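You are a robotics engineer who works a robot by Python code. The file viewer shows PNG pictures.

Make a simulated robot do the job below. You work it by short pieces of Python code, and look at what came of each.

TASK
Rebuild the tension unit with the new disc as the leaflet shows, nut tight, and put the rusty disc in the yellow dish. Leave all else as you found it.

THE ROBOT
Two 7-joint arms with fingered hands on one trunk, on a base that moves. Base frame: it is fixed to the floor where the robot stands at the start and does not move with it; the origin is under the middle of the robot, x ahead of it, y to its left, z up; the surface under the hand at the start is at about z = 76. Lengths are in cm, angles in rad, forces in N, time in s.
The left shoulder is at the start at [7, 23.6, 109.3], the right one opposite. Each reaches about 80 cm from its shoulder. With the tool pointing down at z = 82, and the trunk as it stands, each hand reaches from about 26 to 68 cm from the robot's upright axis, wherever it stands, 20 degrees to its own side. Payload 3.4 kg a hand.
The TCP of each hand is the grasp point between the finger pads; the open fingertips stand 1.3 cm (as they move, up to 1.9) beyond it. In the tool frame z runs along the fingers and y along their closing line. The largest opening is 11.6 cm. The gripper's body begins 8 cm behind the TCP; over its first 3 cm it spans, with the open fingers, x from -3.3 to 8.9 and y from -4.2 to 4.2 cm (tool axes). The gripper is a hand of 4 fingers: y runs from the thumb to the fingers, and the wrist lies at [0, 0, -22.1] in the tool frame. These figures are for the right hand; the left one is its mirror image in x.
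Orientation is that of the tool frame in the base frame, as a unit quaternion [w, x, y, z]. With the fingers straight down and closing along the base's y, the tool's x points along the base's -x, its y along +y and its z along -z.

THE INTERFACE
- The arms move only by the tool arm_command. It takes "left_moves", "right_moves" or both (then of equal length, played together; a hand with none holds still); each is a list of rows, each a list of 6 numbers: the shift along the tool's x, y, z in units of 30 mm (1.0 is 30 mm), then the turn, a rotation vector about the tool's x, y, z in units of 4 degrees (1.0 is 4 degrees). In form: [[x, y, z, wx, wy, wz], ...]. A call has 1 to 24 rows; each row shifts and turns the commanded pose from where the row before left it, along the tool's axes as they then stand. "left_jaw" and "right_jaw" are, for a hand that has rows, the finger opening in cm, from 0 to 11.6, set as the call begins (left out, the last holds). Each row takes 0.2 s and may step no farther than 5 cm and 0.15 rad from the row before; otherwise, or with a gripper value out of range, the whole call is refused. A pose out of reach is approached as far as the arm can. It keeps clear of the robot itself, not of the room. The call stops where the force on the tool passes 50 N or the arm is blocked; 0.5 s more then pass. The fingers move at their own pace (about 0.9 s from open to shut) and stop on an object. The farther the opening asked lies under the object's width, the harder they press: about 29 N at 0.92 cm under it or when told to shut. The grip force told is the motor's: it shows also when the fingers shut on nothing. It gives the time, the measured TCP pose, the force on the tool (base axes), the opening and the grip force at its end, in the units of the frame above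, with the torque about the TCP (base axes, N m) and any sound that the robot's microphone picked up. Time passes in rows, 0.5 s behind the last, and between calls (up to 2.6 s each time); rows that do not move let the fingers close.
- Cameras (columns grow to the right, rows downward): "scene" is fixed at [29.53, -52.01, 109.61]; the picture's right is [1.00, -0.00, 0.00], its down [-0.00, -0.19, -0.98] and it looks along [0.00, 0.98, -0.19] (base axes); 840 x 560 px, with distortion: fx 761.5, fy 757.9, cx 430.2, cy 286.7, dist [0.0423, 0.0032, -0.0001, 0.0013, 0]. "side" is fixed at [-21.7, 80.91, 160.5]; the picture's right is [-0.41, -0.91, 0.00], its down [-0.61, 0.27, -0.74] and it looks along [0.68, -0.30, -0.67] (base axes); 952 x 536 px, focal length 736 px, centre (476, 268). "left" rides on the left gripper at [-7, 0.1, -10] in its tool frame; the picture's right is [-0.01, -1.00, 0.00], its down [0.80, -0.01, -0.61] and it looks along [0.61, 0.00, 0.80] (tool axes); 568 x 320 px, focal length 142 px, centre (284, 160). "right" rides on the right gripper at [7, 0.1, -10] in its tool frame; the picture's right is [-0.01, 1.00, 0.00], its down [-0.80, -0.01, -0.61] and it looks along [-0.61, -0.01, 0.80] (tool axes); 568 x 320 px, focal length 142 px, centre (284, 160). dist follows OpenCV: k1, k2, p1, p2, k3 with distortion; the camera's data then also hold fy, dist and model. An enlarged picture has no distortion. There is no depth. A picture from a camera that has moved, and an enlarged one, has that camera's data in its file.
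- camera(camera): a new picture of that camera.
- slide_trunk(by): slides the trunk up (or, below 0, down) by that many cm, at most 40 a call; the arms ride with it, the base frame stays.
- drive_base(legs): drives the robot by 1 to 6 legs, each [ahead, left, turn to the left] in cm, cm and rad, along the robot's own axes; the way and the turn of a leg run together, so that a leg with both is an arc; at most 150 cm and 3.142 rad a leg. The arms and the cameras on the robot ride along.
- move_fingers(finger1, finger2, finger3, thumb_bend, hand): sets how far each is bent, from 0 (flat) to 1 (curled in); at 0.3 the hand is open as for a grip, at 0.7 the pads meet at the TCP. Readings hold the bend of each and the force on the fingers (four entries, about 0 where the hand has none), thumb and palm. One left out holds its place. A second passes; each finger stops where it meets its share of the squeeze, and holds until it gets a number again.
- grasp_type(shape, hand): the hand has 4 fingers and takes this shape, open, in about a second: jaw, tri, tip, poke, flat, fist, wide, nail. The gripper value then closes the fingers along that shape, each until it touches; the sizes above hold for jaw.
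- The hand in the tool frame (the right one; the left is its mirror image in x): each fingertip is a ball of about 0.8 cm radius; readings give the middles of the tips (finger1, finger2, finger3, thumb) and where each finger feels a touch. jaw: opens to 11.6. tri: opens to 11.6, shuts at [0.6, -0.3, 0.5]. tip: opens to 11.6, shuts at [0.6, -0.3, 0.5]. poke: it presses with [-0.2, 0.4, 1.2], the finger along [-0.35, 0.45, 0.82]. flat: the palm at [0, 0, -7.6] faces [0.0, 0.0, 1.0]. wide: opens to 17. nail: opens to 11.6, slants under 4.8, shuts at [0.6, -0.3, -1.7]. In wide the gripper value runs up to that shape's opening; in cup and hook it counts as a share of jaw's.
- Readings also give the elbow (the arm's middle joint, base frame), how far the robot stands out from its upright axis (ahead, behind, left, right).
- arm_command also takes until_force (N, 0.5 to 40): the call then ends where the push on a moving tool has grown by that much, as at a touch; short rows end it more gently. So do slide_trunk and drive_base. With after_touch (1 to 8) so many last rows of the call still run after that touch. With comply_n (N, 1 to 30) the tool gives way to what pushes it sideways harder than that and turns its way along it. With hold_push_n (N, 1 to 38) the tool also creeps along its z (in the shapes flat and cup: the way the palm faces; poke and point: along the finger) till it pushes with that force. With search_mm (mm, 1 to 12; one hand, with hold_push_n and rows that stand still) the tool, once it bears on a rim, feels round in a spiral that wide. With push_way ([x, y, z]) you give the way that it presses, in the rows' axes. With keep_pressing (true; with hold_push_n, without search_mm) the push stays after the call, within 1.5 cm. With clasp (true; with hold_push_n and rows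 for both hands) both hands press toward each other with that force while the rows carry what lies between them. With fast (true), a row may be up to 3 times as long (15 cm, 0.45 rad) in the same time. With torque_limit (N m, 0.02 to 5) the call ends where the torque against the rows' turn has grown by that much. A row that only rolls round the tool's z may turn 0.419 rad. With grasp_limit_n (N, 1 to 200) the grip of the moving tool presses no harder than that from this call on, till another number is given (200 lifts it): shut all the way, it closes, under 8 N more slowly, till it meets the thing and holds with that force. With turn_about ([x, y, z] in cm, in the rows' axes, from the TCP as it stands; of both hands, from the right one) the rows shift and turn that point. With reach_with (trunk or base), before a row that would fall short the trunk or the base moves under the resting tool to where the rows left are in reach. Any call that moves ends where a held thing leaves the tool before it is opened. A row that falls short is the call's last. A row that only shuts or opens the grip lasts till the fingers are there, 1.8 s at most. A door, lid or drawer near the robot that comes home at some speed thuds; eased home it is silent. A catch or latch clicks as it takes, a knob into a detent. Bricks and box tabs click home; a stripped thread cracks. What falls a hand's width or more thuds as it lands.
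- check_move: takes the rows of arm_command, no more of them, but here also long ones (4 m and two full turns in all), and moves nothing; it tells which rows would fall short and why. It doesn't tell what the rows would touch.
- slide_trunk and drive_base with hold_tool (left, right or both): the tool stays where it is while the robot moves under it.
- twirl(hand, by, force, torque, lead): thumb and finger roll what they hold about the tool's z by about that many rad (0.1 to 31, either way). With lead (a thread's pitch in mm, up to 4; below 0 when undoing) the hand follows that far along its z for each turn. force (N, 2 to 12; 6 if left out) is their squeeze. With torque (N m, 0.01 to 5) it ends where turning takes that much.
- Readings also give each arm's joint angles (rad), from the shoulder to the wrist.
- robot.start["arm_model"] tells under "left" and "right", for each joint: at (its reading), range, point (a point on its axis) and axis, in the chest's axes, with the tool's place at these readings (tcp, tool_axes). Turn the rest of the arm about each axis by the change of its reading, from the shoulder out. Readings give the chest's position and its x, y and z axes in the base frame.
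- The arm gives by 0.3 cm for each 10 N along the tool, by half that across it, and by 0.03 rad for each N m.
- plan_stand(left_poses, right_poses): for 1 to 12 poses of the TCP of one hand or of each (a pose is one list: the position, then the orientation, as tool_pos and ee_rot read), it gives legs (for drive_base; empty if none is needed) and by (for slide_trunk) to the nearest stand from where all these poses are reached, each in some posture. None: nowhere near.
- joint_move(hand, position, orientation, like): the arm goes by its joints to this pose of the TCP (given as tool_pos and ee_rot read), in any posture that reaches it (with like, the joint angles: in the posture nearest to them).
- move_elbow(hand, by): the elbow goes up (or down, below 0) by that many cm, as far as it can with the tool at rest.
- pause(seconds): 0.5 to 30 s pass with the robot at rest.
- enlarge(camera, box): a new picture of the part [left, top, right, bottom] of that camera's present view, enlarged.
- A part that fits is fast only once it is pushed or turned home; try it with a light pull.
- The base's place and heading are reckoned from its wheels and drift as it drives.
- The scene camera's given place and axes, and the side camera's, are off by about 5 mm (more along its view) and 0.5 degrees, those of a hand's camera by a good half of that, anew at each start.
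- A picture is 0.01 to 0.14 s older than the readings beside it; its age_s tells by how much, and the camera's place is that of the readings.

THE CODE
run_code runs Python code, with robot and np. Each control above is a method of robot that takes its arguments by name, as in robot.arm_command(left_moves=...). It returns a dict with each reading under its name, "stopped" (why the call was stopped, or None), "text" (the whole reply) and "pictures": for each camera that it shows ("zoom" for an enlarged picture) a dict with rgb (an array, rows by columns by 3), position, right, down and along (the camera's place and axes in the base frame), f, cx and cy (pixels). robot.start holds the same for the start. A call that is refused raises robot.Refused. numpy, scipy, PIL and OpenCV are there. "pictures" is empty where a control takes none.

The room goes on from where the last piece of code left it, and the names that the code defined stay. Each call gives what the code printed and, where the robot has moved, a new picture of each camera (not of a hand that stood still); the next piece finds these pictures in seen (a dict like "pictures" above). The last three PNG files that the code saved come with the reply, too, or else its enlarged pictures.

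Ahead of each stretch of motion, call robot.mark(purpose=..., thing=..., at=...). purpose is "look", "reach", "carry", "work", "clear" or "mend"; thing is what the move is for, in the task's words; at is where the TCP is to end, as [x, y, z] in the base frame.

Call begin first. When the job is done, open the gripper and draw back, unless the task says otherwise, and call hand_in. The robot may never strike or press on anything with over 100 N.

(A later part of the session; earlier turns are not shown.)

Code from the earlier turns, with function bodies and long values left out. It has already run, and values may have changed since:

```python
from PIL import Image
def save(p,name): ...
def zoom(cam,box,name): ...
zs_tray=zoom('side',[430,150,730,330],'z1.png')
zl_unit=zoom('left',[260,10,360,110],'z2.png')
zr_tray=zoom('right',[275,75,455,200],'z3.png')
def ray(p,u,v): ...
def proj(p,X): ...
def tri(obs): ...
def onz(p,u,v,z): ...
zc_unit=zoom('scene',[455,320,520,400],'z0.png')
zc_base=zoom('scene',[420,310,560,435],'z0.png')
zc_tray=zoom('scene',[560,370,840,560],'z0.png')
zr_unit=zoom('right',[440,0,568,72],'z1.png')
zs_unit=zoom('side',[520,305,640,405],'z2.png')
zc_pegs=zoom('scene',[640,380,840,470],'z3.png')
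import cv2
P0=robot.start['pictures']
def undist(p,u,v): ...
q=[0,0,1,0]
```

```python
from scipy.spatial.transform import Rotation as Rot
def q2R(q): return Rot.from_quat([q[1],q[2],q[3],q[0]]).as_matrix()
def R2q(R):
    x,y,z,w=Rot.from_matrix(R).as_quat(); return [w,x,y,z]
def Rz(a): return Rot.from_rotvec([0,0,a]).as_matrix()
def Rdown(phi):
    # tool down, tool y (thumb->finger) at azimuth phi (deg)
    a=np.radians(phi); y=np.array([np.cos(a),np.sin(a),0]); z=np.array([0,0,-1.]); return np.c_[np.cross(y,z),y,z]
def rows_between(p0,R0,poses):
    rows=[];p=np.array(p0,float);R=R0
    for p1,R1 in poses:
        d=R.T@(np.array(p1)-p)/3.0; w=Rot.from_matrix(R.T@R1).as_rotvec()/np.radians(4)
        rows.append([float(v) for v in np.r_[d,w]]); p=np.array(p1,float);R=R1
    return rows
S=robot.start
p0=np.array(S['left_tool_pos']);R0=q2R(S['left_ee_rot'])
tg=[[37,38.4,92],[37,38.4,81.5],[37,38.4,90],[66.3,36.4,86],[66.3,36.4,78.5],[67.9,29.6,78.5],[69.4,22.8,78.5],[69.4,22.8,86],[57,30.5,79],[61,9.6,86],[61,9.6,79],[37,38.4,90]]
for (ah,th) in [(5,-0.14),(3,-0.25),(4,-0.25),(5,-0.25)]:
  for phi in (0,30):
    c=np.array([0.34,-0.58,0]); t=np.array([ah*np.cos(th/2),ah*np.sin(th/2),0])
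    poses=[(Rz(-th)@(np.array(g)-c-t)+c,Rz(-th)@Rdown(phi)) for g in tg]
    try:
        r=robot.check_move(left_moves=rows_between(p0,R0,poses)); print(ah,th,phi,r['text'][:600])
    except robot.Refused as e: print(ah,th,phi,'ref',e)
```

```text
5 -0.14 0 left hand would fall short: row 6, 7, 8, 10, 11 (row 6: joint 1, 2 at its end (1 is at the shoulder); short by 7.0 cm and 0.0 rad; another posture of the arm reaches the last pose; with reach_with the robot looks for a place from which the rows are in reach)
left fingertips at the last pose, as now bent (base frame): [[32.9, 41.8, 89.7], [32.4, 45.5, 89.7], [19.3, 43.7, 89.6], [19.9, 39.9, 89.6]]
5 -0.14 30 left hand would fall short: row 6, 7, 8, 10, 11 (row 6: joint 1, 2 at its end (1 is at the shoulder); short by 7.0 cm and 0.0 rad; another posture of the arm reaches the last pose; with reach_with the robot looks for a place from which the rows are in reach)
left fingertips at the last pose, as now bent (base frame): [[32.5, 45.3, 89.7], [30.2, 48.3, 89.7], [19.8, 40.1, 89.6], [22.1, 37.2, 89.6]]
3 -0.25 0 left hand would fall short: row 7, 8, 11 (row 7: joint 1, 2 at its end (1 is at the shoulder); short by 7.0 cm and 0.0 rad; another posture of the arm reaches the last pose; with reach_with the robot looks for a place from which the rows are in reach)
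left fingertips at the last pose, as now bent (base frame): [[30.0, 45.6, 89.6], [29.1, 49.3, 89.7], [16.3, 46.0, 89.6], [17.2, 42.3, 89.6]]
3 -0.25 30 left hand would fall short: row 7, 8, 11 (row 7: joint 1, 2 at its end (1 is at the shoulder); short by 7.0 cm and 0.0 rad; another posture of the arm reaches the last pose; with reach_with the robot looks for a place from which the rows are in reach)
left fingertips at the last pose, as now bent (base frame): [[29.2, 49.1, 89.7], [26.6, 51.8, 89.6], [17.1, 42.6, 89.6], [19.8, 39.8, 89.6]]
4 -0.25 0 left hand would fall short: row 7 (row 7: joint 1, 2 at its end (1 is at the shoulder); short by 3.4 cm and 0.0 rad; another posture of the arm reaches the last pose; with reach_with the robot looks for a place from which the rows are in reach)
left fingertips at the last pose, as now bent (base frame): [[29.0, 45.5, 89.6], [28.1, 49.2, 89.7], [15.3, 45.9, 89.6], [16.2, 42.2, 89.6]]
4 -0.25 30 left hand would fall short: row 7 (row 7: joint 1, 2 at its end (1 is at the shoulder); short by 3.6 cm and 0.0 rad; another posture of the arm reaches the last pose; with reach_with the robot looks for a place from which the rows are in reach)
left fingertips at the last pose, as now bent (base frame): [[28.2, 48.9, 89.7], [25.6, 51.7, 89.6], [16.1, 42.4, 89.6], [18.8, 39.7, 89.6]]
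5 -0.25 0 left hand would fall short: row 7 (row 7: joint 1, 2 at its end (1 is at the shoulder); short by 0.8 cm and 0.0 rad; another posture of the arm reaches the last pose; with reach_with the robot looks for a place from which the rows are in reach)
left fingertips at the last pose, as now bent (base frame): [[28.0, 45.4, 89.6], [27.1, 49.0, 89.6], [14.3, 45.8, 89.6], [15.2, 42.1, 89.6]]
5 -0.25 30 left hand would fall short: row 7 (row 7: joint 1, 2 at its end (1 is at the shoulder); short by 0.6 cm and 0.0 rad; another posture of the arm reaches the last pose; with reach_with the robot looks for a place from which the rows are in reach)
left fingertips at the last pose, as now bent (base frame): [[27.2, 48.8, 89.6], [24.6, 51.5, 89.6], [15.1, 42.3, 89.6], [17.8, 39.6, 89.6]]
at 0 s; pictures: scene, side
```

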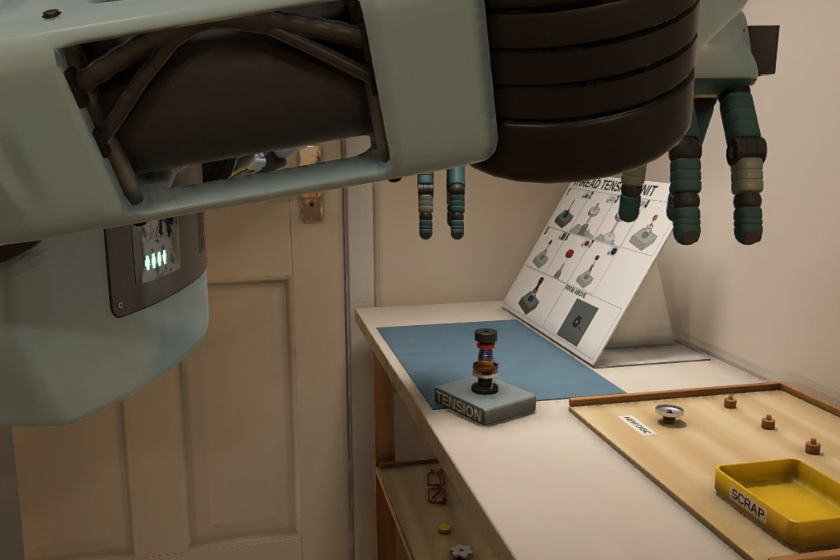

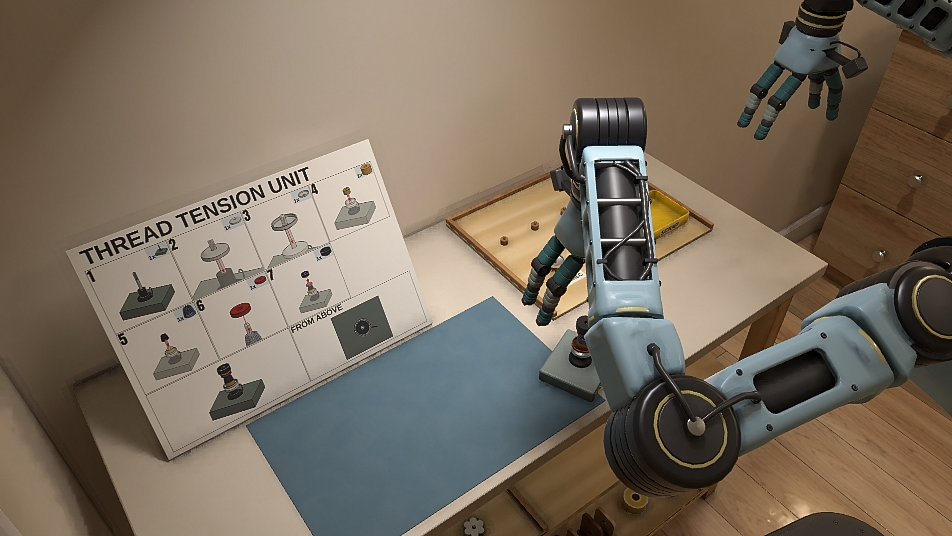

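```python
from scipy.optimize import least_squares
AM=robot.start['arm_model']
def fk(hand,q,full=False):
    m=AM[hand];R=np.eye(3);t=np.zeros(3);pts=[]
    for i in range(7):
        a=np.array(m['axis'][i]);a=a/np.linalg.norm(a);p=np.array(m['point'][i])
        pts.append(R@p+t)
        Ri=Rot.from_rotvec(a*(q[i]-m['at'][i])).as_matrix()
        t=R@(p-Ri@p)+t;R=R@Ri
    P=R@np.array(m['tcp'])+t;RT=R@np.array(m['tool_axes']).T
    return (P,RT,pts) if full else (P,RT)
def ik(hand,P,R,q0,elb=None,w=0.02):
    rg=np.array(AM[hand]['range'])
    def f(q):
        p,r,pts=fk(hand,q,True)
        e=[p-P,30*Rot.from_matrix(r@R.T).as_rotvec(),w*(q-q0)]
        if elb is not None: e.append([0.2*(pts[3][2]-elb)])
        return np.concatenate(e)
    s=least_squares(f,np.clip(q0,rg[:,0]+1e-3,rg[:,1]-1e-3),bounds=(rg[:,0],rg[:,1]))
    p,r,pts=fk(hand,s.x,True)
    return s.x,np.linalg.norm(p-P),pts[3]
ch=np.array([0.28,0.21,109.29])
for (ah,th) in [(6,-0.25),(9,-0.15)]:
  c=np.array([0.34,-0.58,0]); t=np.array([ah*np.cos(th/2),ah*np.sin(th/2),0])
  for elb in (-5,-10,-14):
    print(ah,th,'elbow',elb); q=np.array([0.3,1.0,0.3,2.0,1.5,-1.8,0.5])
    for g in [[37,38.4,90],[37,38.4,81.5],[66.3,36.4,84],[69.4,22.8,84],[69.4,22.8,78.5],[61,9.6,79]]:
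        P=Rz(-th)@(np.array(g)-c-t)+c-ch
        q,e,E=ik('left',P,Rz(-th)@Rdown(10),q,elb)
        print('  ',g,np.round(q,2),round(e,2),np.round(E,1))
```

```text
6 -0.25 elbow -5
   [37, 38.4, 90] [-1.15  0.79  1.45  2.43  1.52 -1.91  0.51] 0.04 [-8.7 45.  -7.2]
   [37, 38.4, 81.5] [-1.15  0.71  1.14  2.41  1.25 -1.71  0.44] 0.06 [-10.2  43.2  -8.8]
   [66.3, 36.4, 84] [-1.15  1.97  0.86  1.26  1.83 -1.32  0.42] 0.15 [19.  47.8  3.6]
   [69.4, 22.8, 84] [-1.15  2.34  0.73  1.22  2.06 -1.2   0.63] 0.15 [26.3 41.7  6.5]
   [69.4, 22.8, 78.5] [-1.15  2.52  0.39  1.18  2.38 -0.96  0.51] 0.22 [28.7 38.4  7. ]
   [61, 9.6, 79] [-1.15  2.5   0.71  1.61  1.95 -0.99  1.13] 0.13 [28.7 38.3  7.5]
6 -0.25 elbow -10
   [37, 38.4, 90] [-1.01  0.78  1.38  2.43  1.47 -2.01  0.5 ] 0.01 [-7.8 44.6 -9.7]
   [37, 38.4, 81.5] [-1.1   0.68  1.11  2.41  1.22 -1.75  0.43] 0.0 [-10.1  42.7 -10. ]
   [66.3, 36.4, 84] [-1.15  1.96  0.87  1.27  1.82 -1.32  0.43] 0.23 [18.9 47.9  3.5]
   [69.4, 22.8, 84] [-1.15  2.34  0.74  1.23  2.05 -1.2   0.63] 0.22 [26.2 41.8  6.5]
   [69.4, 22.8, 78.5] [-1.15  2.51  0.41  1.19  2.35 -0.96  0.52] 0.3 [28.6 38.7  7. ]
   [61, 9.6, 79] [-1.15  2.5   0.71  1.61  1.94 -0.99  1.13] 0.19 [28.6 38.4  7.5]
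6 -0.25 elbow -14
   [37, 38.4, 90] [-1.    0.77  1.37  2.43  1.46 -2.01  0.5 ] 0.14 [ -7.8  44.5 -10. ]
   [37, 38.4, 81.5] [-0.91  0.6   1.05  2.41  1.13 -1.89  0.37] 0.0 [ -9.  41. -14.]
   [66.3, 36.4, 84] [-1.15  1.96  0.87  1.27  1.82 -1.32  0.43] 0.3 [18.8 47.9  3.5]
   [69.4, 22.8, 84] [-1.15  2.33  0.74  1.23  2.04 -1.2   0.64] 0.27 [26.1 41.9  6.4]
   [69.4, 22.8, 78.5] [-1.15  2.5   0.42  1.2   2.34 -0.97  0.53] 0.37 [28.4 38.9  6.9]
   [61, 9.6, 79] [-1.15  2.49  0.71  1.61  1.94 -0.99  1.13] 0.23 [28.6 38.5  7.5]
9 -0.15 elbow -5
   [37, 38.4, 90] [-1.15  0.87  1.42  2.48  1.55 -1.89  0.55] 0.03 [-7.2 46.2 -6.6]
   [37, 38.4, 81.5] [-1.15  0.79  1.09  2.46  1.25 -1.69  0.48] 0.06 [-8.7 44.6 -8.3]
   [66.3, 36.4, 84] [-1.15  2.06  0.85  1.33  1.85 -1.29  0.47] 0.15 [21.1 46.5  4.4]
   [69.4, 22.8, 84] [-1.15  2.45  0.74  1.28  2.08 -1.17  0.67] 0.14 [28.  39.4  7.3]
   [69.4, 22.8, 78.5] [-1.15  2.57  0.5   1.28  2.27 -0.95  0.6 ] 0.67 [29.4 37.2  7.5]
   [61, 9.6, 79] [-1.15  2.57  0.76  1.69  1.91 -0.97  1.19] 1.07 [29.5 36.6  8. ]
9 -0.15 elbow -10
   [37, 38.4, 90] [-0.96  0.84  1.31  2.48  1.49 -2.01  0.54] 0.01 [-6.1 45.7 -9.8]
   [37, 38.4, 81.5] [-1.07  0.75  1.05  2.46  1.22 -1.75  0.46] 0.0 [ -8.6  43.9 -10. ]
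   [66.3, 36.4, 84] [-1.15  2.06  0.86  1.34  1.85 -1.29  0.47] 0.23 [20.9 46.6  4.4]
   [69.4, 22.8, 84] [-1.15  2.45  0.74  1.28  2.07 -1.17  0.67] 0.19 [27.9 39.5  7.3]
   [69.4, 22.8, 78.5] [-1.15  2.57  0.49  1.28  2.27 -0.95  0.6 ] 0.67 [29.4 37.2  7.5]
   [61, 9.6, 79] [-1.15  2.57  0.76  1.69  1.91 -0.97  1.19] 1.06 [29.5 36.6  8. ]
9 -0.15 elbow -14
   [37, 38.4, 90] [-0.96  0.83  1.3   2.48  1.48 -2.01  0.53] 0.14 [ -6.1  45.5 -10. ]
   [37, 38.4, 81.5] [-0.88  0.66  0.96  2.46  1.12 -1.89  0.4 ] 0.0 [ -7.8  42.  -14. ]
   [66.3, 36.4, 84] [-1.15  2.05  0.86  1.35  1.84 -1.29  0.47] 0.29 [20.8 46.7  4.4]
   [69.4, 22.8, 84] [-1.15  2.44  0.75  1.29  2.07 -1.17  0.67] 0.24 [27.9 39.5  7.2]
   [69.4, 22.8, 78.5] [-1.15  2.57  0.49  1.28  2.27 -0.95  0.6 ] 0.67 [29.4 37.2  7.5]
   [61, 9.6, 79] [-1.15  2.57  0.76  1.69  1.91 -0.97  1.19] 1.06 [29.5 36.6  8. ]
at 0 s; pictures: none, as the robot has not moved
```

```python
tg=[[37,38.4,90],[37,38.4,85.5],[37,38.4,89],[50,30,84],[50,30,78.5],[50,30,84],[37,38.4,89],[66.3,36.4,84],[66.3,36.4,79],[66.3,36.4,84],[37,38.4,89],[67.9,29.6,84],[67.9,29.6,79],[37,38.4,89],[69.4,22.8,84],[69.4,22.8,79],[37,38.4,89],[37,38.4,82],[37,38.4,89],[61,9.6,84],[61,9.6,79],[57,30.5,83],[37,38.4,89]]
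def trystand(ah,lf,th,up,phi,tg=tg):
    c=np.array([0.34,-0.58,0]); t=Rz(th/2)@np.array([ah,lf,0])
    poses=[(Rz(-th)@(np.array(g)-c-t)+c-np.array([0,0,up]),Rz(-th)@Rdown(phi)) for g in tg]
    out=[]
    for part in (poses[:12],poses[:3]+poses[13:]):
      try:
        r=robot.check_move(left_moves=rows_between(p0,R0,part)); out.append(r['text'].split('\n')[0][:150])
      except robot.Refused as e: out.append('ref '+str(e))
    Sx=c+t+Rz(th)@np.array([6.7,24.2,0])
    print((ah,lf,th,up,phi),np.round(Sx[:2],1),out)
for up in (0,6,10):
  for st in [(2,0,-0.35),(5,-3,-0.25),(8,-6,-0.15),(10,-8,0),(4,0,-0.5)]:
    trystand(*st,up,10)
```

```text
(2, 0, -0.35, 0, 10) [16.9 19.5] ['every row is in reach', 'every row is in reach']
(5, -3, -0.25, 0, 10) [17.4 17.6] ['every row is in reach', 'every row is in reach']
(8, -6, -0.15, 0, 10) [18.1 15.8] ['every row is in reach', 'every row is in reach']
(10, -8, 0, 0, 10) [17.  15.6] ['left hand would fall short: row 9 (row 9: joint 1, 2 at its end (1 is at the shoulder); short by 1.2 cm and 0.0 rad; another posture of the arm reache', 'left hand would fall short: row 5, 6, 11 (row 5: joint 1, 2 at its end (1 is at the shoulder); short by 1.4 cm and 0.0 rad; another posture of the arm']
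(4, 0, -0.5, 0, 10) [21.7 16.5] ['every row is in reach', 'every row is in reach']
(2, 0, -0.35, 6, 10) [16.9 19.5] ['left hand would fall short: row 9 (row 9: joint 1 at its end (1 is at the shoulder); short by 2.2 cm and 0.0 rad; another posture of the arm reaches t', 'left hand would fall short: row 6, 11 (row 6: joint 1, 2 at its end (1 is at the shoulder); short by 5.1 cm and 0.0 rad; another posture of the arm re']
(5, -3, -0.25, 6, 10) [17.4 17.6] ['left hand would fall short: row 9 (row 9: joint 1 at its end (1 is at the shoulder); short by 3.3 cm and 0.0 rad; another posture of the arm reaches t', 'left hand would fall short: row 5, 6, 11 (row 5: joint 1, 2 at its end (1 is at the shoulder); short by 0.5 cm and 0.0 rad; another posture of the arm']
(8, -6, -0.15, 6, 10) [18.1 15.8] ['left hand would fall short: row 9 (row 9: joint 1, 5 at its end (1 is at the shoulder); short by 3.5 cm and 0.0 rad; another posture of the arm reache', 'left hand would fall short: row 5, 6, 11 (row 5: joint 1, 2 at its end (1 is at the shoulder); short by 0.9 cm and 0.0 rad; another posture of the arm']
(10, -8, 0, 6, 10) [17.  15.6] ['left hand would fall short: row 8, 9, 10, 12 (row 8: joint 1, 2 at its end (1 is at the shoulder); short by 1.2 cm and 0.0 rad; another posture of the', 'left hand would fall short: row 5, 6, 7, 10, 11, 12 (row 5: joint 1, 2 at its end (1 is at the shoulder); short by 4.2 cm and 0.0 rad; another posture']
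(4, 0, -0.5, 6, 10) [21.7 16.5] ['every row is in reach', 'every row is in reach']
(2, 0, -0.35, 10, 10) [16.9 19.5] ['every row is in reach', 'every row is in reach']
(5, -3, -0.25, 10, 10) [17.4 17.6] ['every row is in reach', 'every row is in reach']
(8, -6, -0.15, 10, 10) [18.1 15.8] ['every row is in reach', 'every row is in reach']
(10, -8, 0, 10, 10) [17.  15.6] ['every row is in reach', 'left hand would fall short: row 5, 6, 7, 10, 11, 12 (row 5: joint 1, 2 at its end (1 is at the shoulder); short by 6.8 cm and 0.0 rad; another posture']
(4, 0, -0.5, 10, 10) [21.7 16.5] ['every row is in reach', 'every row is in reach']
at 0 s; pictures: scene, side
```

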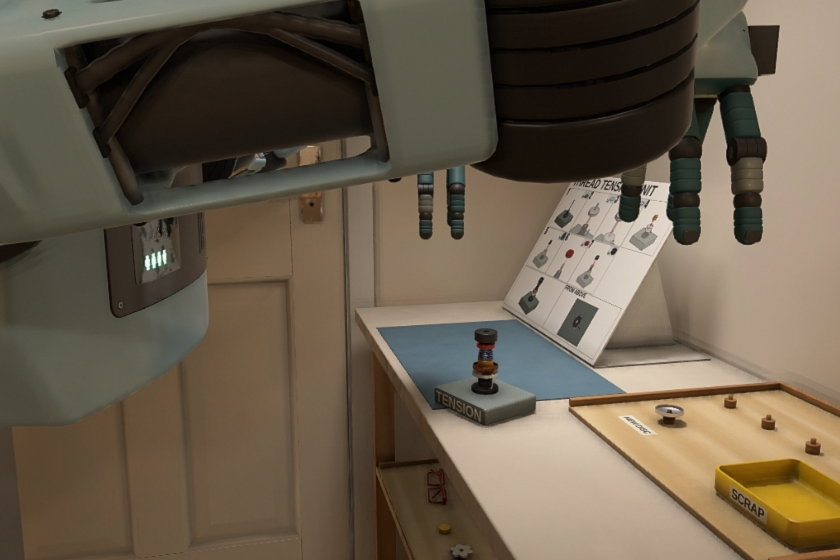

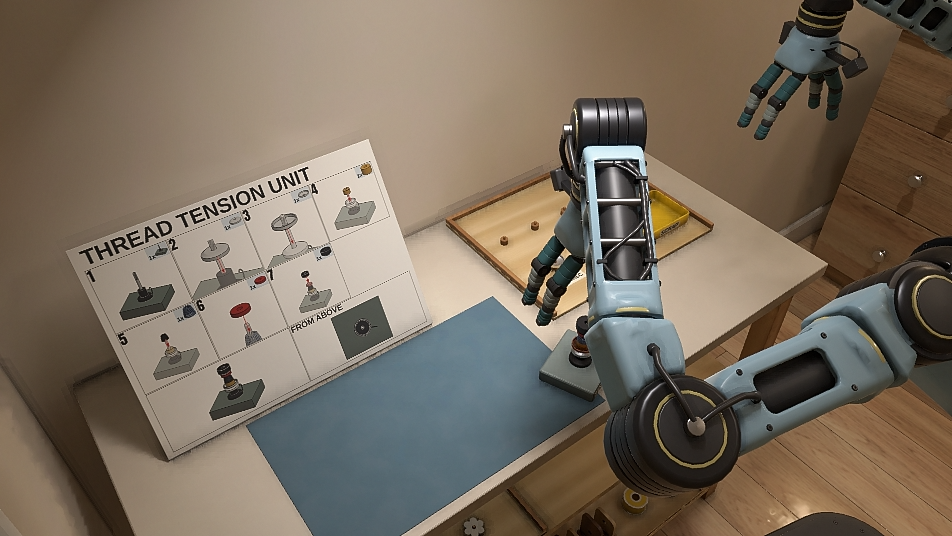

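```python
for (ah,lf,th,up) in [(5,-3,-0.25,10),(6,-3,-0.3,11)]:
  c=np.array([0.34,-0.58,0]); t=Rz(th/2)@np.array([ah,lf,0])
  for elb in (-13,-18):
    print(ah,lf,th,up,'elbow',elb); q=np.array([-0.5,0.7,0.8,2.3,1.2,-1.8,0.5])
    for g in [[31.8,43.15,98.9],[37,38.4,90],[37,38.4,81.5],[45,36,88],[55,34,86],[66.3,36.4,84],[66.3,36.4,78.5],[69.4,22.8,84],[69.4,22.8,78.5],[61,9.6,79]]:
        P=Rz(-th)@(np.array(g)-c-t)+c-ch-np.array([0,0,up])
        q,e,E=ik('left',P,Rz(-th)@Rdown(10),q,elb)
        print('  ',g,np.round(q,2),round(e,2),np.round(E,1))
for st in [(6,-3,-0.3,11),(6,-3,-0.3,12),(6,-4,-0.28,12),(5,-3,-0.3,11),(5,-3,-0.25,12)]: trystand(*st,10)
```

```text
5 -3 -0.25 10 elbow -13
   [31.8, 43.15, 98.9] [-1.05  0.59  1.48  2.29  1.37 -2.01  0.13] 0.08 [-11.4  41.  -10.7]
   [37, 38.4, 90] [-0.94  0.66  1.04  2.28  1.13 -1.81  0.3 ] 0.0 [ -8.6  42.1 -13. ]
   [37, 38.4, 81.5] [-0.98  0.66  0.8   2.15  0.99 -1.54  0.28] 0.0 [ -9.   41.8 -13. ]
   [45, 36, 88] [-0.69  0.91  0.73  2.07  1.1  -1.74  0.45] 0.0 [ -1.2  46.3 -13. ]
   [55, 34, 86] [-0.07  1.06  0.13  1.7   1.08 -1.68  0.47] 0.0 [  8.7  47.5 -13. ]
   [66.3, 36.4, 84] [ 0.68  0.83 -0.27  0.94  0.8  -1.63  0.13] 0.0 [ 20.9  43.  -13. ]
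   [66.3, 36.4, 78.5] [ 0.72  0.81 -0.47  0.77  0.92 -1.44  0.11] 0.0 [ 21.7  42.4 -13. ]
   [69.4, 22.8, 84] [ 0.85  0.65 -0.54  0.96  0.82 -1.63  0.41] 0.0 [ 25.5  38.8 -13. ]
   [69.4, 22.8, 78.5] [ 0.88  0.63 -0.73  0.79  0.93 -1.44  0.39] 0.0 [ 26.1  38.  -13. ]
   [61, 9.6, 79] [ 0.87  0.75 -1.1   1.4   1.09 -1.44  0.98] 0.0 [ 24.3  40.1 -13. ]
5 -3 -0.25 10 elbow -18
   [31.8, 43.15, 98.9] [-1.04  0.58  1.48  2.29  1.36 -2.01  0.13] 0.25 [-11.4  40.9 -11. ]
   [37, 38.4, 90] [-0.7   0.53  0.99  2.28  0.97 -1.99  0.19] 0.0 [ -6.4  39.4 -18. ]
   [37, 38.4, 81.5] [-0.77  0.49  0.79  2.15  0.83 -1.71  0.15] 0.0 [ -8.  38. -18.]
   [45, 36, 88] [-0.47  0.73  0.68  2.07  0.92 -1.92  0.33] 0.0 [  0.2  43.1 -18. ]
   [55, 34, 86] [ 0.01  0.82  0.26  1.7   0.82 -1.86  0.34] 0.0 [  9.8  43.9 -18. ]
   [66.3, 36.4, 84] [ 0.72  0.44  0.45  0.95  0.   -1.77 -0.19] 0.07 [ 24.7  36.1 -16.5]
   [66.3, 36.4, 78.5] [ 0.71  0.43  0.45  0.79  0.   -1.6  -0.19] 0.08 [ 24.6  36.1 -16.7]
   [69.4, 22.8, 84] [ 0.78  0.25  0.25  0.96 -0.   -1.78  0.08] 0.06 [ 27.3  30.9 -16.6]
   [69.4, 22.8, 78.5] [ 0.77  0.25  0.25  0.8   0.   -1.6   0.08] 0.07 [ 27.2  30.9 -16.8]
   [61, 9.6, 79] [ 0.62  0.58 -0.66  1.4   0.79 -1.63  0.85] 0.0 [ 22.4  37.  -18. ]
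6 -3 -0.3 11 elbow -13
   [31.8, 43.15, 98.9] [-1.05  0.46  1.52  2.29  1.33 -2.01  0.04] 0.05 [-13.3  38.2 -11.6]
   [37, 38.4, 90] [-1.    0.53  1.1   2.29  1.11 -1.77  0.23] 0.0 [-11.3  39.6 -13. ]
   [37, 38.4, 81.5] [-1.03  0.54  0.85  2.15  0.96 -1.5   0.22] 0.0 [-11.4  39.4 -13. ]
   [45, 36, 88] [-0.82  0.82  0.84  2.11  1.09 -1.71  0.41] 0.0 [ -4.5  44.9 -13. ]
   [55, 34, 86] [-0.32  1.04  0.34  1.75  1.08 -1.64  0.46] 0.0 [  5.3  47.6 -13. ]
   [66.3, 36.4, 84] [ 0.51  0.94 -0.23  1.05  0.93 -1.59  0.18] 0.0 [ 17.3  45.2 -13. ]
   [66.3, 36.4, 78.5] [ 0.57  0.94 -0.47  0.89  1.04 -1.4   0.16] 0.0 [ 18.3  44.7 -13. ]
   [69.4, 22.8, 84] [ 0.75  0.8  -0.58  1.09  0.95 -1.59  0.48] 0.0 [ 22.4  41.9 -13. ]
   [69.4, 22.8, 78.5] [ 0.8   0.78 -0.8   0.94  1.06 -1.4   0.47] 0.0 [ 23.1  41.3 -13. ]
   [61, 9.6, 79] [ 0.79  0.85 -1.07  1.49  1.09 -1.41  1.02] 0.0 [ 21.9  42.3 -13. ]
6 -3 -0.3 11 elbow -18
   [31.8, 43.15, 98.9] [-1.04  0.45  1.51  2.29  1.32 -2.01  0.04] 0.22 [-13.3  38.  -11.8]
   [37, 38.4, 90] [-0.77  0.42  1.07  2.29  0.95 -1.96  0.11] 0.0 [ -8.9  37.  -18. ]
   [37, 38.4, 81.5] [-0.83  0.38  0.86  2.15  0.81 -1.68  0.08] 0.0 [-10.   35.6 -18. ]
   [45, 36, 88] [-0.59  0.66  0.8   2.11  0.92 -1.89  0.29] 0.0 [ -2.9  41.8 -18. ]
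   [55, 34, 86] [-0.17  0.82  0.41  1.75  0.85 -1.83  0.33] 0.0 [  6.4  44.2 -18. ]
   [66.3, 36.4, 84] [ 0.57  0.51  0.46  1.05  0.13 -1.79 -0.16] 0.0 [ 21.6  37.9 -18. ]
   [66.3, 36.4, 78.5] [ 0.54  0.56  0.34  0.89  0.26 -1.61 -0.11] 0.0 [ 20.8  38.7 -18. ]
   [69.4, 22.8, 84] [ 0.64  0.44  0.08  1.09  0.3  -1.79  0.21] 0.0 [ 23.8  35.2 -18. ]
   [69.4, 22.8, 78.5] [ 0.63  0.47 -0.04  0.94  0.4  -1.6   0.23] 0.0 [ 23.5  35.7 -18. ]
   [61, 9.6, 79] [ 0.53  0.68 -0.64  1.49  0.83 -1.6   0.89] 0.0 [ 20.   39.4 -18. ]
(6, -3, -0.3, 11, 10) [19.4 16.7] ['every row is in reach', 'every row is in reach']
(6, -3, -0.3, 12, 10) [19.4 16.7] ['every row is in reach', 'every row is in reach']
(6, -4, -0.28, 12, 10) [18.9 16. ] ['every row is in reach', 'every row is in reach']
(5, -3, -0.3, 11, 10) [18.4 16.8] ['every row is in reach', 'every row is in reach']
(5, -3, -0.25, 12, 10) [17.4 17.6] ['every row is in reach', 'every row is in reach']
at 0 s; pictures: scene, side
```

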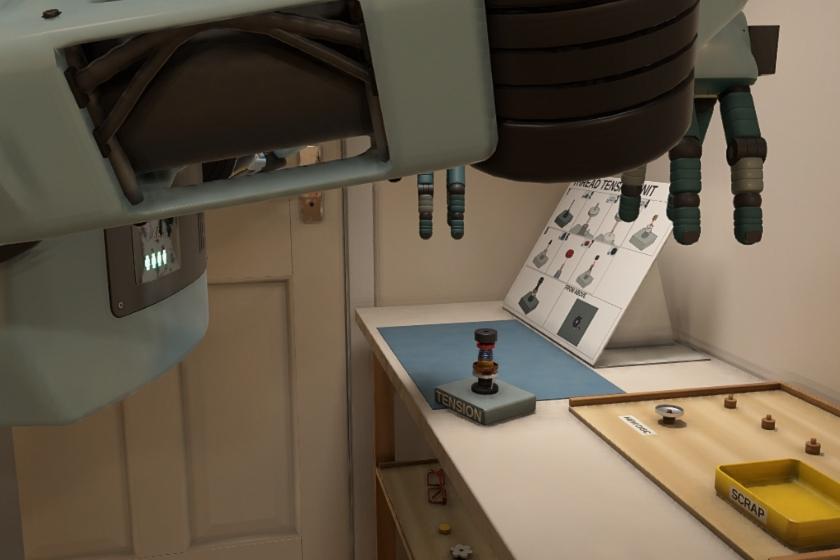

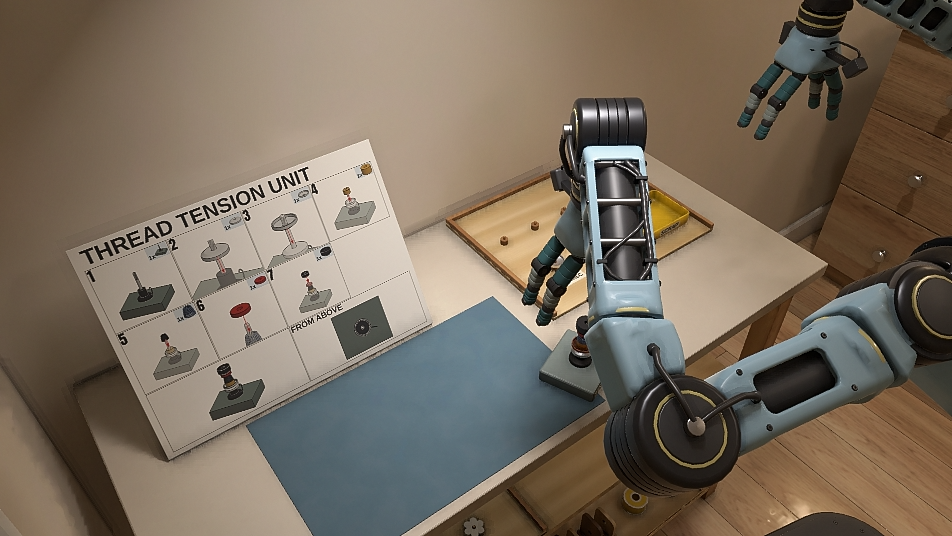

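```python
def trystand2(ah,lf,th,up,phi):
    c=np.array([0.34,-0.58,0]); t=Rz(th/2)@np.array([ah,lf,0])
    T=lambda g,R:(Rz(-th)@(np.array(g)-c-t)+c-np.array([0,0,up]),Rz(-th)@R)
    pre=[(p0-np.array([0,0,up]),R0),T(p0,R0)]
    poses=[T(g,Rdown(phi)) for g in tg]
    out=[]
    for part in (poses[:12],poses[:3]+poses[13:]):
      try:
        r=robot.check_move(left_moves=rows_between(p0,R0,pre+part)); out.append(r['text'].split('\n')[0][:150])
      except robot.Refused as e: out.append('ref '+str(e))
    Sx=c+t+Rz(th)@np.array([6.7,24.2,0])
    print((ah,lf,th,up,phi),np.round(Sx[:2],1),out)
for st in [(8,-6,-0.15,12),(8,-7,-0.18,12),(7,-5,-0.22,12),(8,-7,-0.18,14),(6,-4,-0.28,12)]: trystand2(*st,10)
print('drawers',onz(P0['right'],183,135,0),onz(P0['right'],110,65,0),onz(P0['side'],815,255,0))
```

```text
(8, -6, -0.15, 12, 10) [18.1 15.8] ['every row is in reach', 'every row is in reach']
(8, -7, -0.18, 12, 10) [18.6 14.3] ['every row is in reach', 'every row is in reach']
(7, -5, -0.22, 12, 10) [18.6 15.8] ['every row is in reach', 'every row is in reach']
(8, -7, -0.18, 14, 10) [18.6 14.3] ['every row is in reach', 'every row is in reach']
(6, -4, -0.28, 12, 10) [18.9 16. ] ['every row is in reach', 'every row is in reach']
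drawers [ 98.843 -90.866   0.   ] [  46.519 -117.15     0.   ] [101.653 -97.089   0.   ]
at 0 s; pictures: scene, side
```

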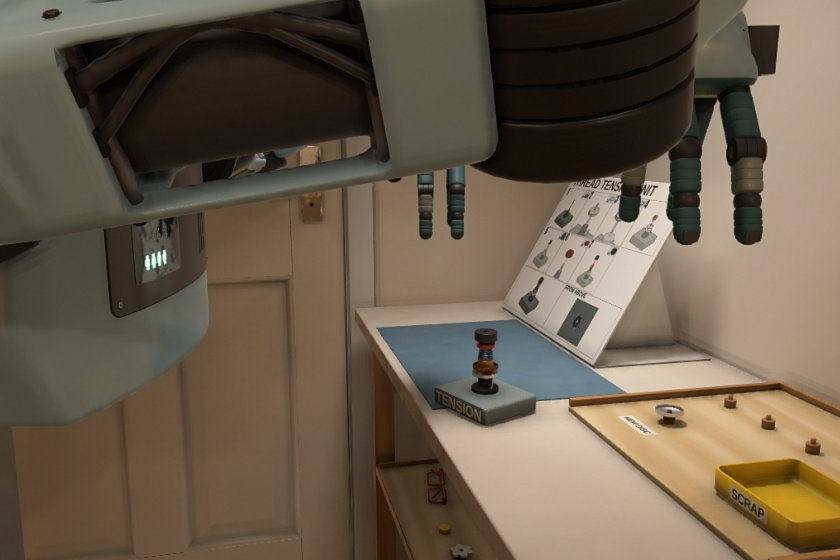

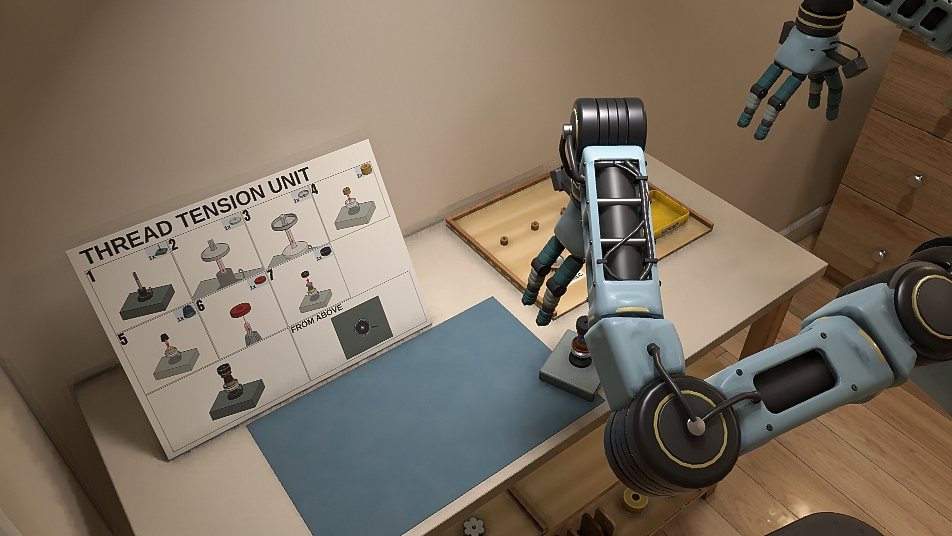

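```python
robot.mark(purpose="reach",thing="nut of the tension unit",at=[37,38.4,91])
r=robot.slide_trunk(by=12,hold_tool='left'); print(r['stopped'],r['left_tool_pos'],r['left_joint angles'],r['left_elbow'],r['chest position'])
r=robot.drive_base(legs=[[8,-7,-0.18]],hold_tool='left'); print(r['text'])
last=r
```

```text
None [31.81, 43.11, 98.91] [-1.15, 1.265, 1.222, 2.203, 1.503, -1.688, 1.915] [2.33, 50.51, 117.96] [0.29, 0.25, 121.06]
clock: 5.6
left_tool_pos: [31.7, 43.1, 98.88]
left_ee_rot: [0.0, -0.002, 1.0, -0.001]
left_wrist_force: [-0.6, -0.2, 0.0]
left_wrist_torque: [0.02, -0.01, 0.02]
left_grip_width: 11.6
left_grip_force: 0.0
left_shape: jaw
left_bend: [0.3, 0.3, 0.3, 0.3]
left_finger forces: [0.1, 0.0, 0.0, 0.0, 0.1, 0.0]
left_fingertips: [[-1.87, 6.64, 0.56], [1.87, 6.62, 0.52], [1.87, -6.61, 0.53], [-1.91, -6.61, 0.49]]
left_joint angles: [-1.18, 0.623, 1.466, 2.19, 1.382, -1.854, 1.414]
left_elbow: [2.99, 35.63, 113.33]
right_tool_pos: [54.02, -15.98, 116.17]
right_ee_rot: [0.0, 0.088, 0.996, -0.001]
right_wrist_force: [0.1, 0.0, 0.4]
right_wrist_torque: [-0.01, 0.0, -0.02]
right_grip_width: 11.58
right_grip_force: 0.2
right_shape: jaw
right_bend: [0.3, 0.3, 0.3, 0.3]
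right_finger forces: [0.0, 0.1, 0.0, 0.0, 0.1, 0.0]
right_fingertips: [[1.91, 6.61, 0.53], [-1.9, 6.62, 0.47], [-1.82, -6.63, 0.5], [1.94, -6.59, 0.55]]
right_joint angles: [1.682, 0.117, -1.157, 1.278, 1.557, -2.012, -0.391]
right_elbow: [36.8, -37.91, 125.39]
trunk travel left (down, up): [-72.0, 22.0]
robot x, y, heading: [7.28, -8.21, -0.174]
stands out: [52.1, 26.3, 62.4, 31.3]
chest position: [7.59, -7.63, 121.35]
chest axes: [[0.9844, -0.176, -0.0017], [0.176, 0.9844, -0.0016], [0.0019, 0.0013, 1.0]]
at 6 s; pictures: scene, right, side
```

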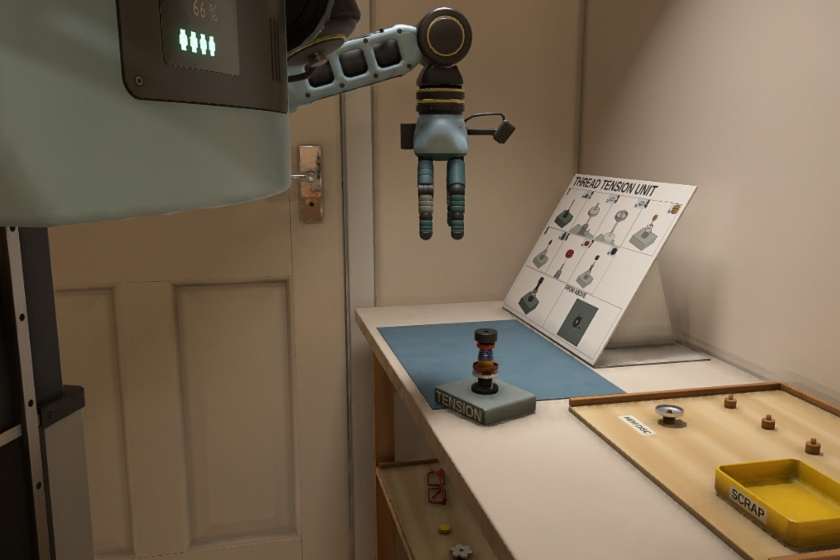

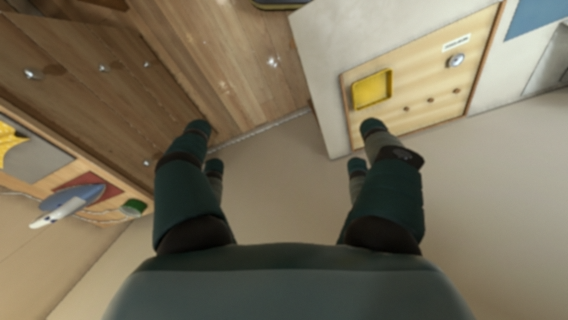

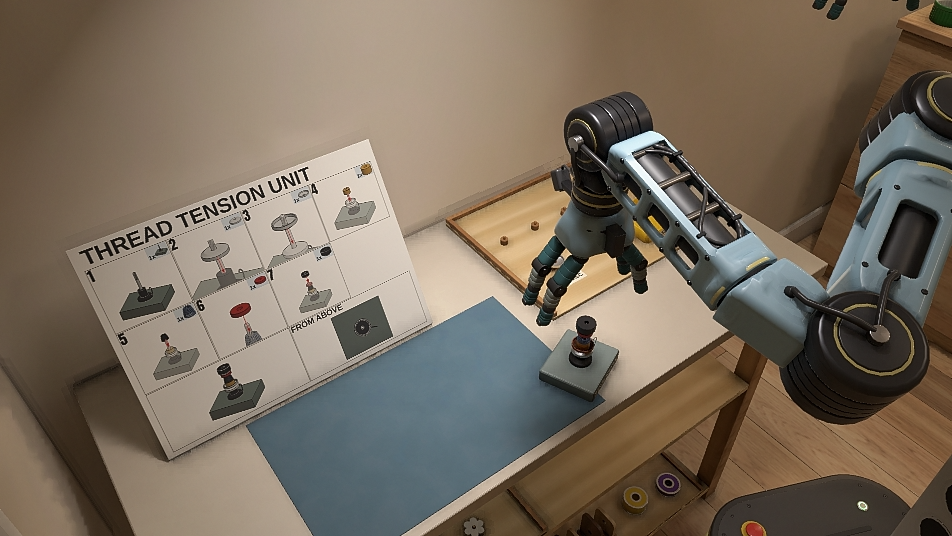

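```python
def pose(r,h='left'): return np.array(r[h+'_tool_pos'],float),q2R(r[h+'_ee_rot'])
A_state=last
A_l_unit=zoom('left',[260,10,360,110],'a_l_unit.png')
A_l_full=robot.camera(camera='left')['pictures']['left']
A_c_hand=zoom('scene',[390,170,495,250],'a_c_hand.png')
A_s_hand=zoom('side',[505,255,675,410],'a_s_hand.png')
A_r_tray=zoom('right',[335,10,505,140],'a_r_tray.png')
r=robot.grasp_type(shape='tip',hand='left'); last=r
print(r['text'])
B_c_hand=zoom('scene',[370,110,530,250],'z1.png')
B_s_hand=zoom('side',[505,195,675,350],'z2.png')
Image.open('a_s_hand.png').save('z3.png')
```

```text
clock: 6.5
left_tool_pos: [31.67, 43.11, 98.89]
left_ee_rot: [0.001, -0.002, 1.0, -0.001]
left_wrist_force: [-0.1, 0.8, -0.1]
left_wrist_torque: [-0.03, 0.02, -0.01]
left_grip_width: 11.6
left_grip_force: 0.0
left_shape: tip
left_bend: [0.3, 0.3, 0.3, 0.3]
left_finger forces: [0.0, 0.1, 0.0, 0.0, 0.1, 0.0]
left_fingertips: [[-1.87, 6.64, 0.56], [1.87, 6.62, 0.52], [1.87, -6.61, 0.53], [-1.91, -6.61, 0.49]]
left_joint angles: [-1.18, 0.623, 1.466, 2.19, 1.382, -1.854, 1.414]
left_elbow: [2.99, 35.63, 113.33]
right_tool_pos: [53.98, -15.96, 116.19]
right_ee_rot: [0.0, 0.088, 0.996, -0.002]
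right_wrist_force: [0.2, -0.2, 0.5]
right_wrist_torque: [-0.04, -0.02, -0.03]
right_grip_width: 11.58
right_grip_force: 0.0
right_shape: jaw
right_bend: [0.3, 0.3, 0.3, 0.3]
right_finger forces: [0.1, 0.0, 0.1, 0.0, 0.0, 0.1]
right_fingertips: [[1.91, 6.61, 0.53], [-1.9, 6.62, 0.47], [-1.82, -6.63, 0.5], [1.94, -6.59, 0.55]]
right_joint angles: [1.682, 0.117, -1.155, 1.278, 1.557, -2.012, -0.391]
right_elbow: [36.8, -37.91, 125.39]
trunk travel left (down, up): [-72.0, 22.0]
robot x, y, heading: [7.28, -8.21, -0.174]
stands out: [52.1, 26.3, 62.4, 31.3]
chest position: [7.55, -7.62, 121.35]
chest axes: [[0.9844, -0.176, -0.0014], [0.176, 0.9844, -0.0016], [0.0017, 0.0014, 1.0]]
at 6 s; pictures: scene, side, z1.png, z2.png, z3.png
```

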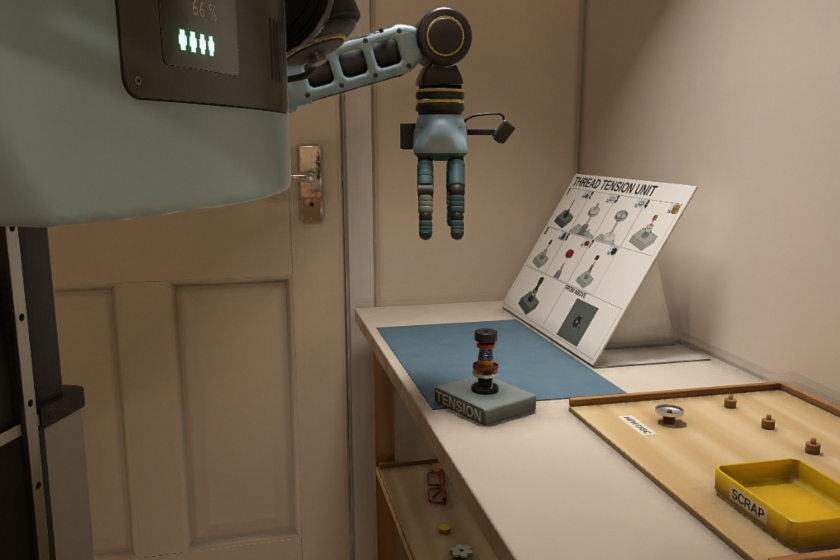

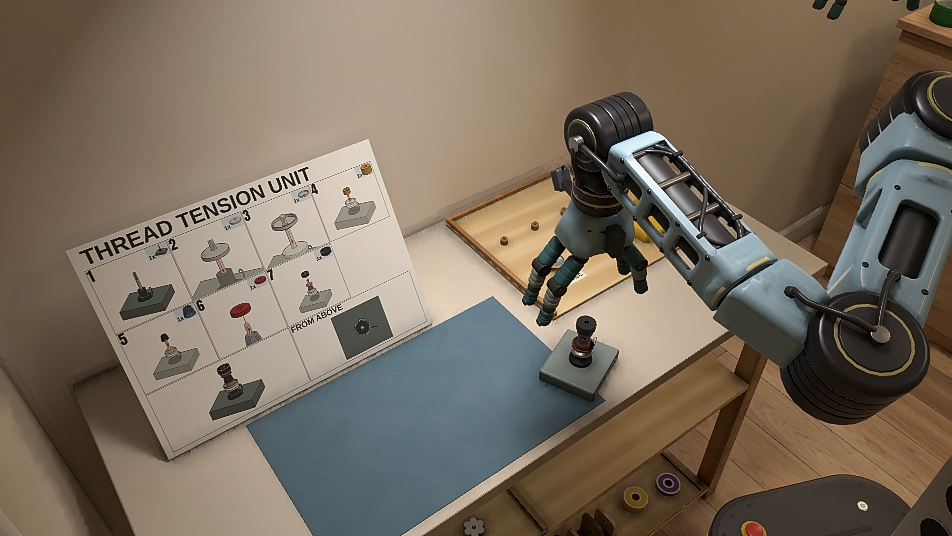

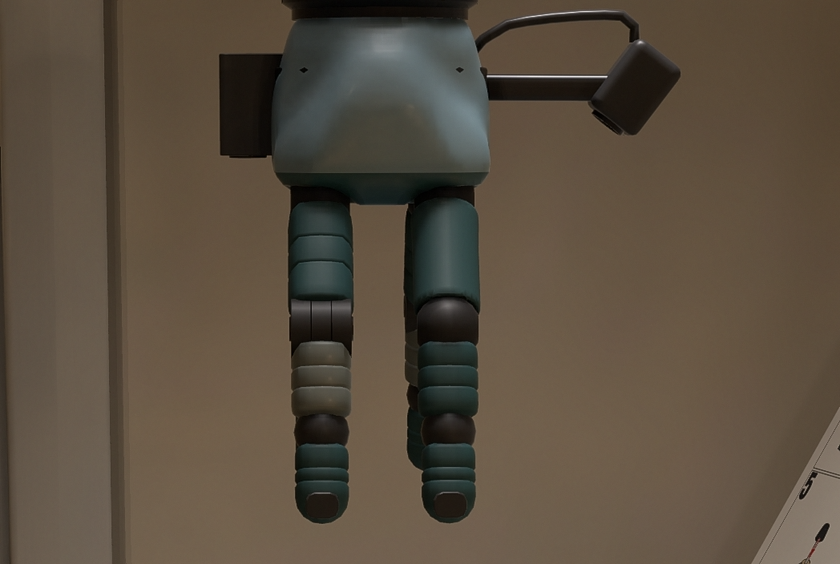

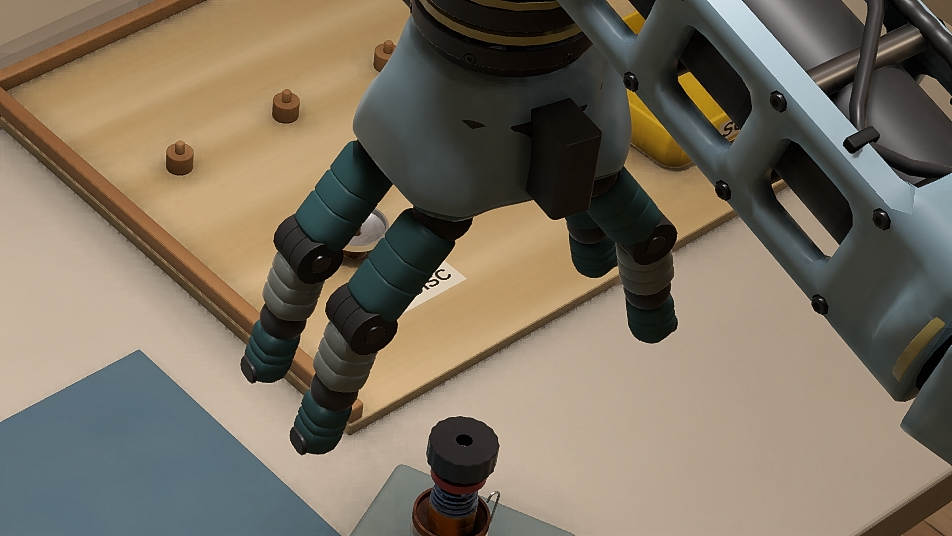

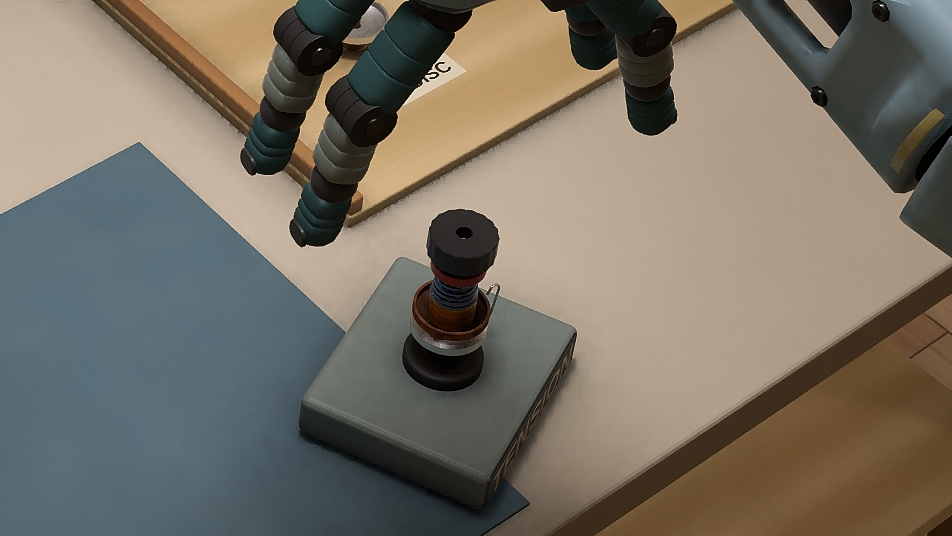

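```python
from scipy.spatial.transform import Slerp
PHI=10.0
RD=Rdown(PHI)
cmdP,cmdR=pose(last)
LOG=[]
def brief(r,h='left'):
    p,R=pose(r,h); e=Rot.from_matrix(R@RD.T).as_rotvec()
    print('t',r['clock'],'stop',r['stopped'],'| P',p,'cmd-P',cmdP-p,'rot err',np.round(e,4),'F',r[h+'_wrist_force'],'T',r[h+'_wrist_torque'],'w',r[h+'_grip_width'],'gf',r[h+'_grip_force'])
    print('   tips',r[h+'_fingertips'],'ff',r[h+'_finger forces'],'q',r[h+'_joint angles'],'chest z',r['chest position'][2])
    ex=[l for l in r['text'].split('\n') if not l.startswith(('left_','right_','clock','trunk travel','robot x','stands out','chest '))]
    if ex: print('   ',ex)
def ease(n):
    t=np.arange(1,n+1)/n
    return 0.35*t+0.65*(1-np.cos(np.pi*t))/2
def line(p1,R1=None,n=None,v=3.0):
    R1=cmdR if R1 is None else R1
    p1=np.array(p1,float); ang=np.linalg.norm(Rot.from_matrix(cmdR.T@R1).as_rotvec())
    if n is None: n=int(max(2,np.ceil(np.linalg.norm(p1-cmdP)/v),np.ceil(ang/0.105)))
    sl=Slerp([0,1],Rot.from_matrix([cmdR,R1]))
    return [(cmdP+(p1-cmdP)*s,sl(min(s,1)).as_matrix()) for s in ease(n)]
def run(poses,jaw=None,still=0,quiet=False,**kw):
    global cmdP,cmdR,last
    rows=rows_between(cmdP,cmdR,poses)+[[0.]*6]*still
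    if jaw is not None: kw['left_jaw']=float(jaw)
    r=robot.arm_command(left_moves=rows,**kw); last=r; LOG.append(r)
    if poses: cmdP,cmdR=np.array(poses[-1][0],float),poses[-1][1]
    if not quiet: brief(r)
    return r
def chk(poses):
    print(robot.check_move(left_moves=rows_between(cmdP,cmdR,poses))['text'].split('\n')[0])
PIN=np.array([-0.6,-0.3,0.5])
def tcp_for(x,off=None): return np.array(x,float)-RD@(PIN if off is None else np.array(off))
t1=tcp_for([37,38.4,89.5])
ps=line(t1,RD); chk(ps+[(t1-[0,0,8],RD)])
robot.mark(purpose="reach",thing="nut of the tension unit",at=[float(v) for v in t1])
r=run(ps,jaw=4.2)
C_state=r
C_l=zoom('left',[214,60,354,180],'z1.png')
C_c=zoom('scene',[415,265,555,400],'z2.png')
C_s=zoom('side',[520,270,660,380],'z3.png')
```

```text
every row is in reach
t 10.3 stop None | P [37.02 39.07 90.12] cmd-P [ 0.171 -0.027 -0.12 ] rot err [-0.004  0.001 -0.003] F [-0.8, -1.0, -0.1] T [-0.01, 0.03, 0.0] w 4.15 gf 0.1
   tips [[-1.94, 2.96, 0.49], [1.97, 2.87, 0.54], [1.93, -2.93, 0.51], [-1.81, -2.92, 0.54]] ff [0.1, 0.0, 0.1, 0.0, 0.1, 0.0] q [-0.942, 0.677, 1.025, 2.168, 1.112, -1.742, 0.147] chest z 121.34
    ["left joints allow a turn about the tool's z of: [3.142, -2.967]"]
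at 10 s; pictures: scene, left, side, z1.png, z2.png, z3.png
```

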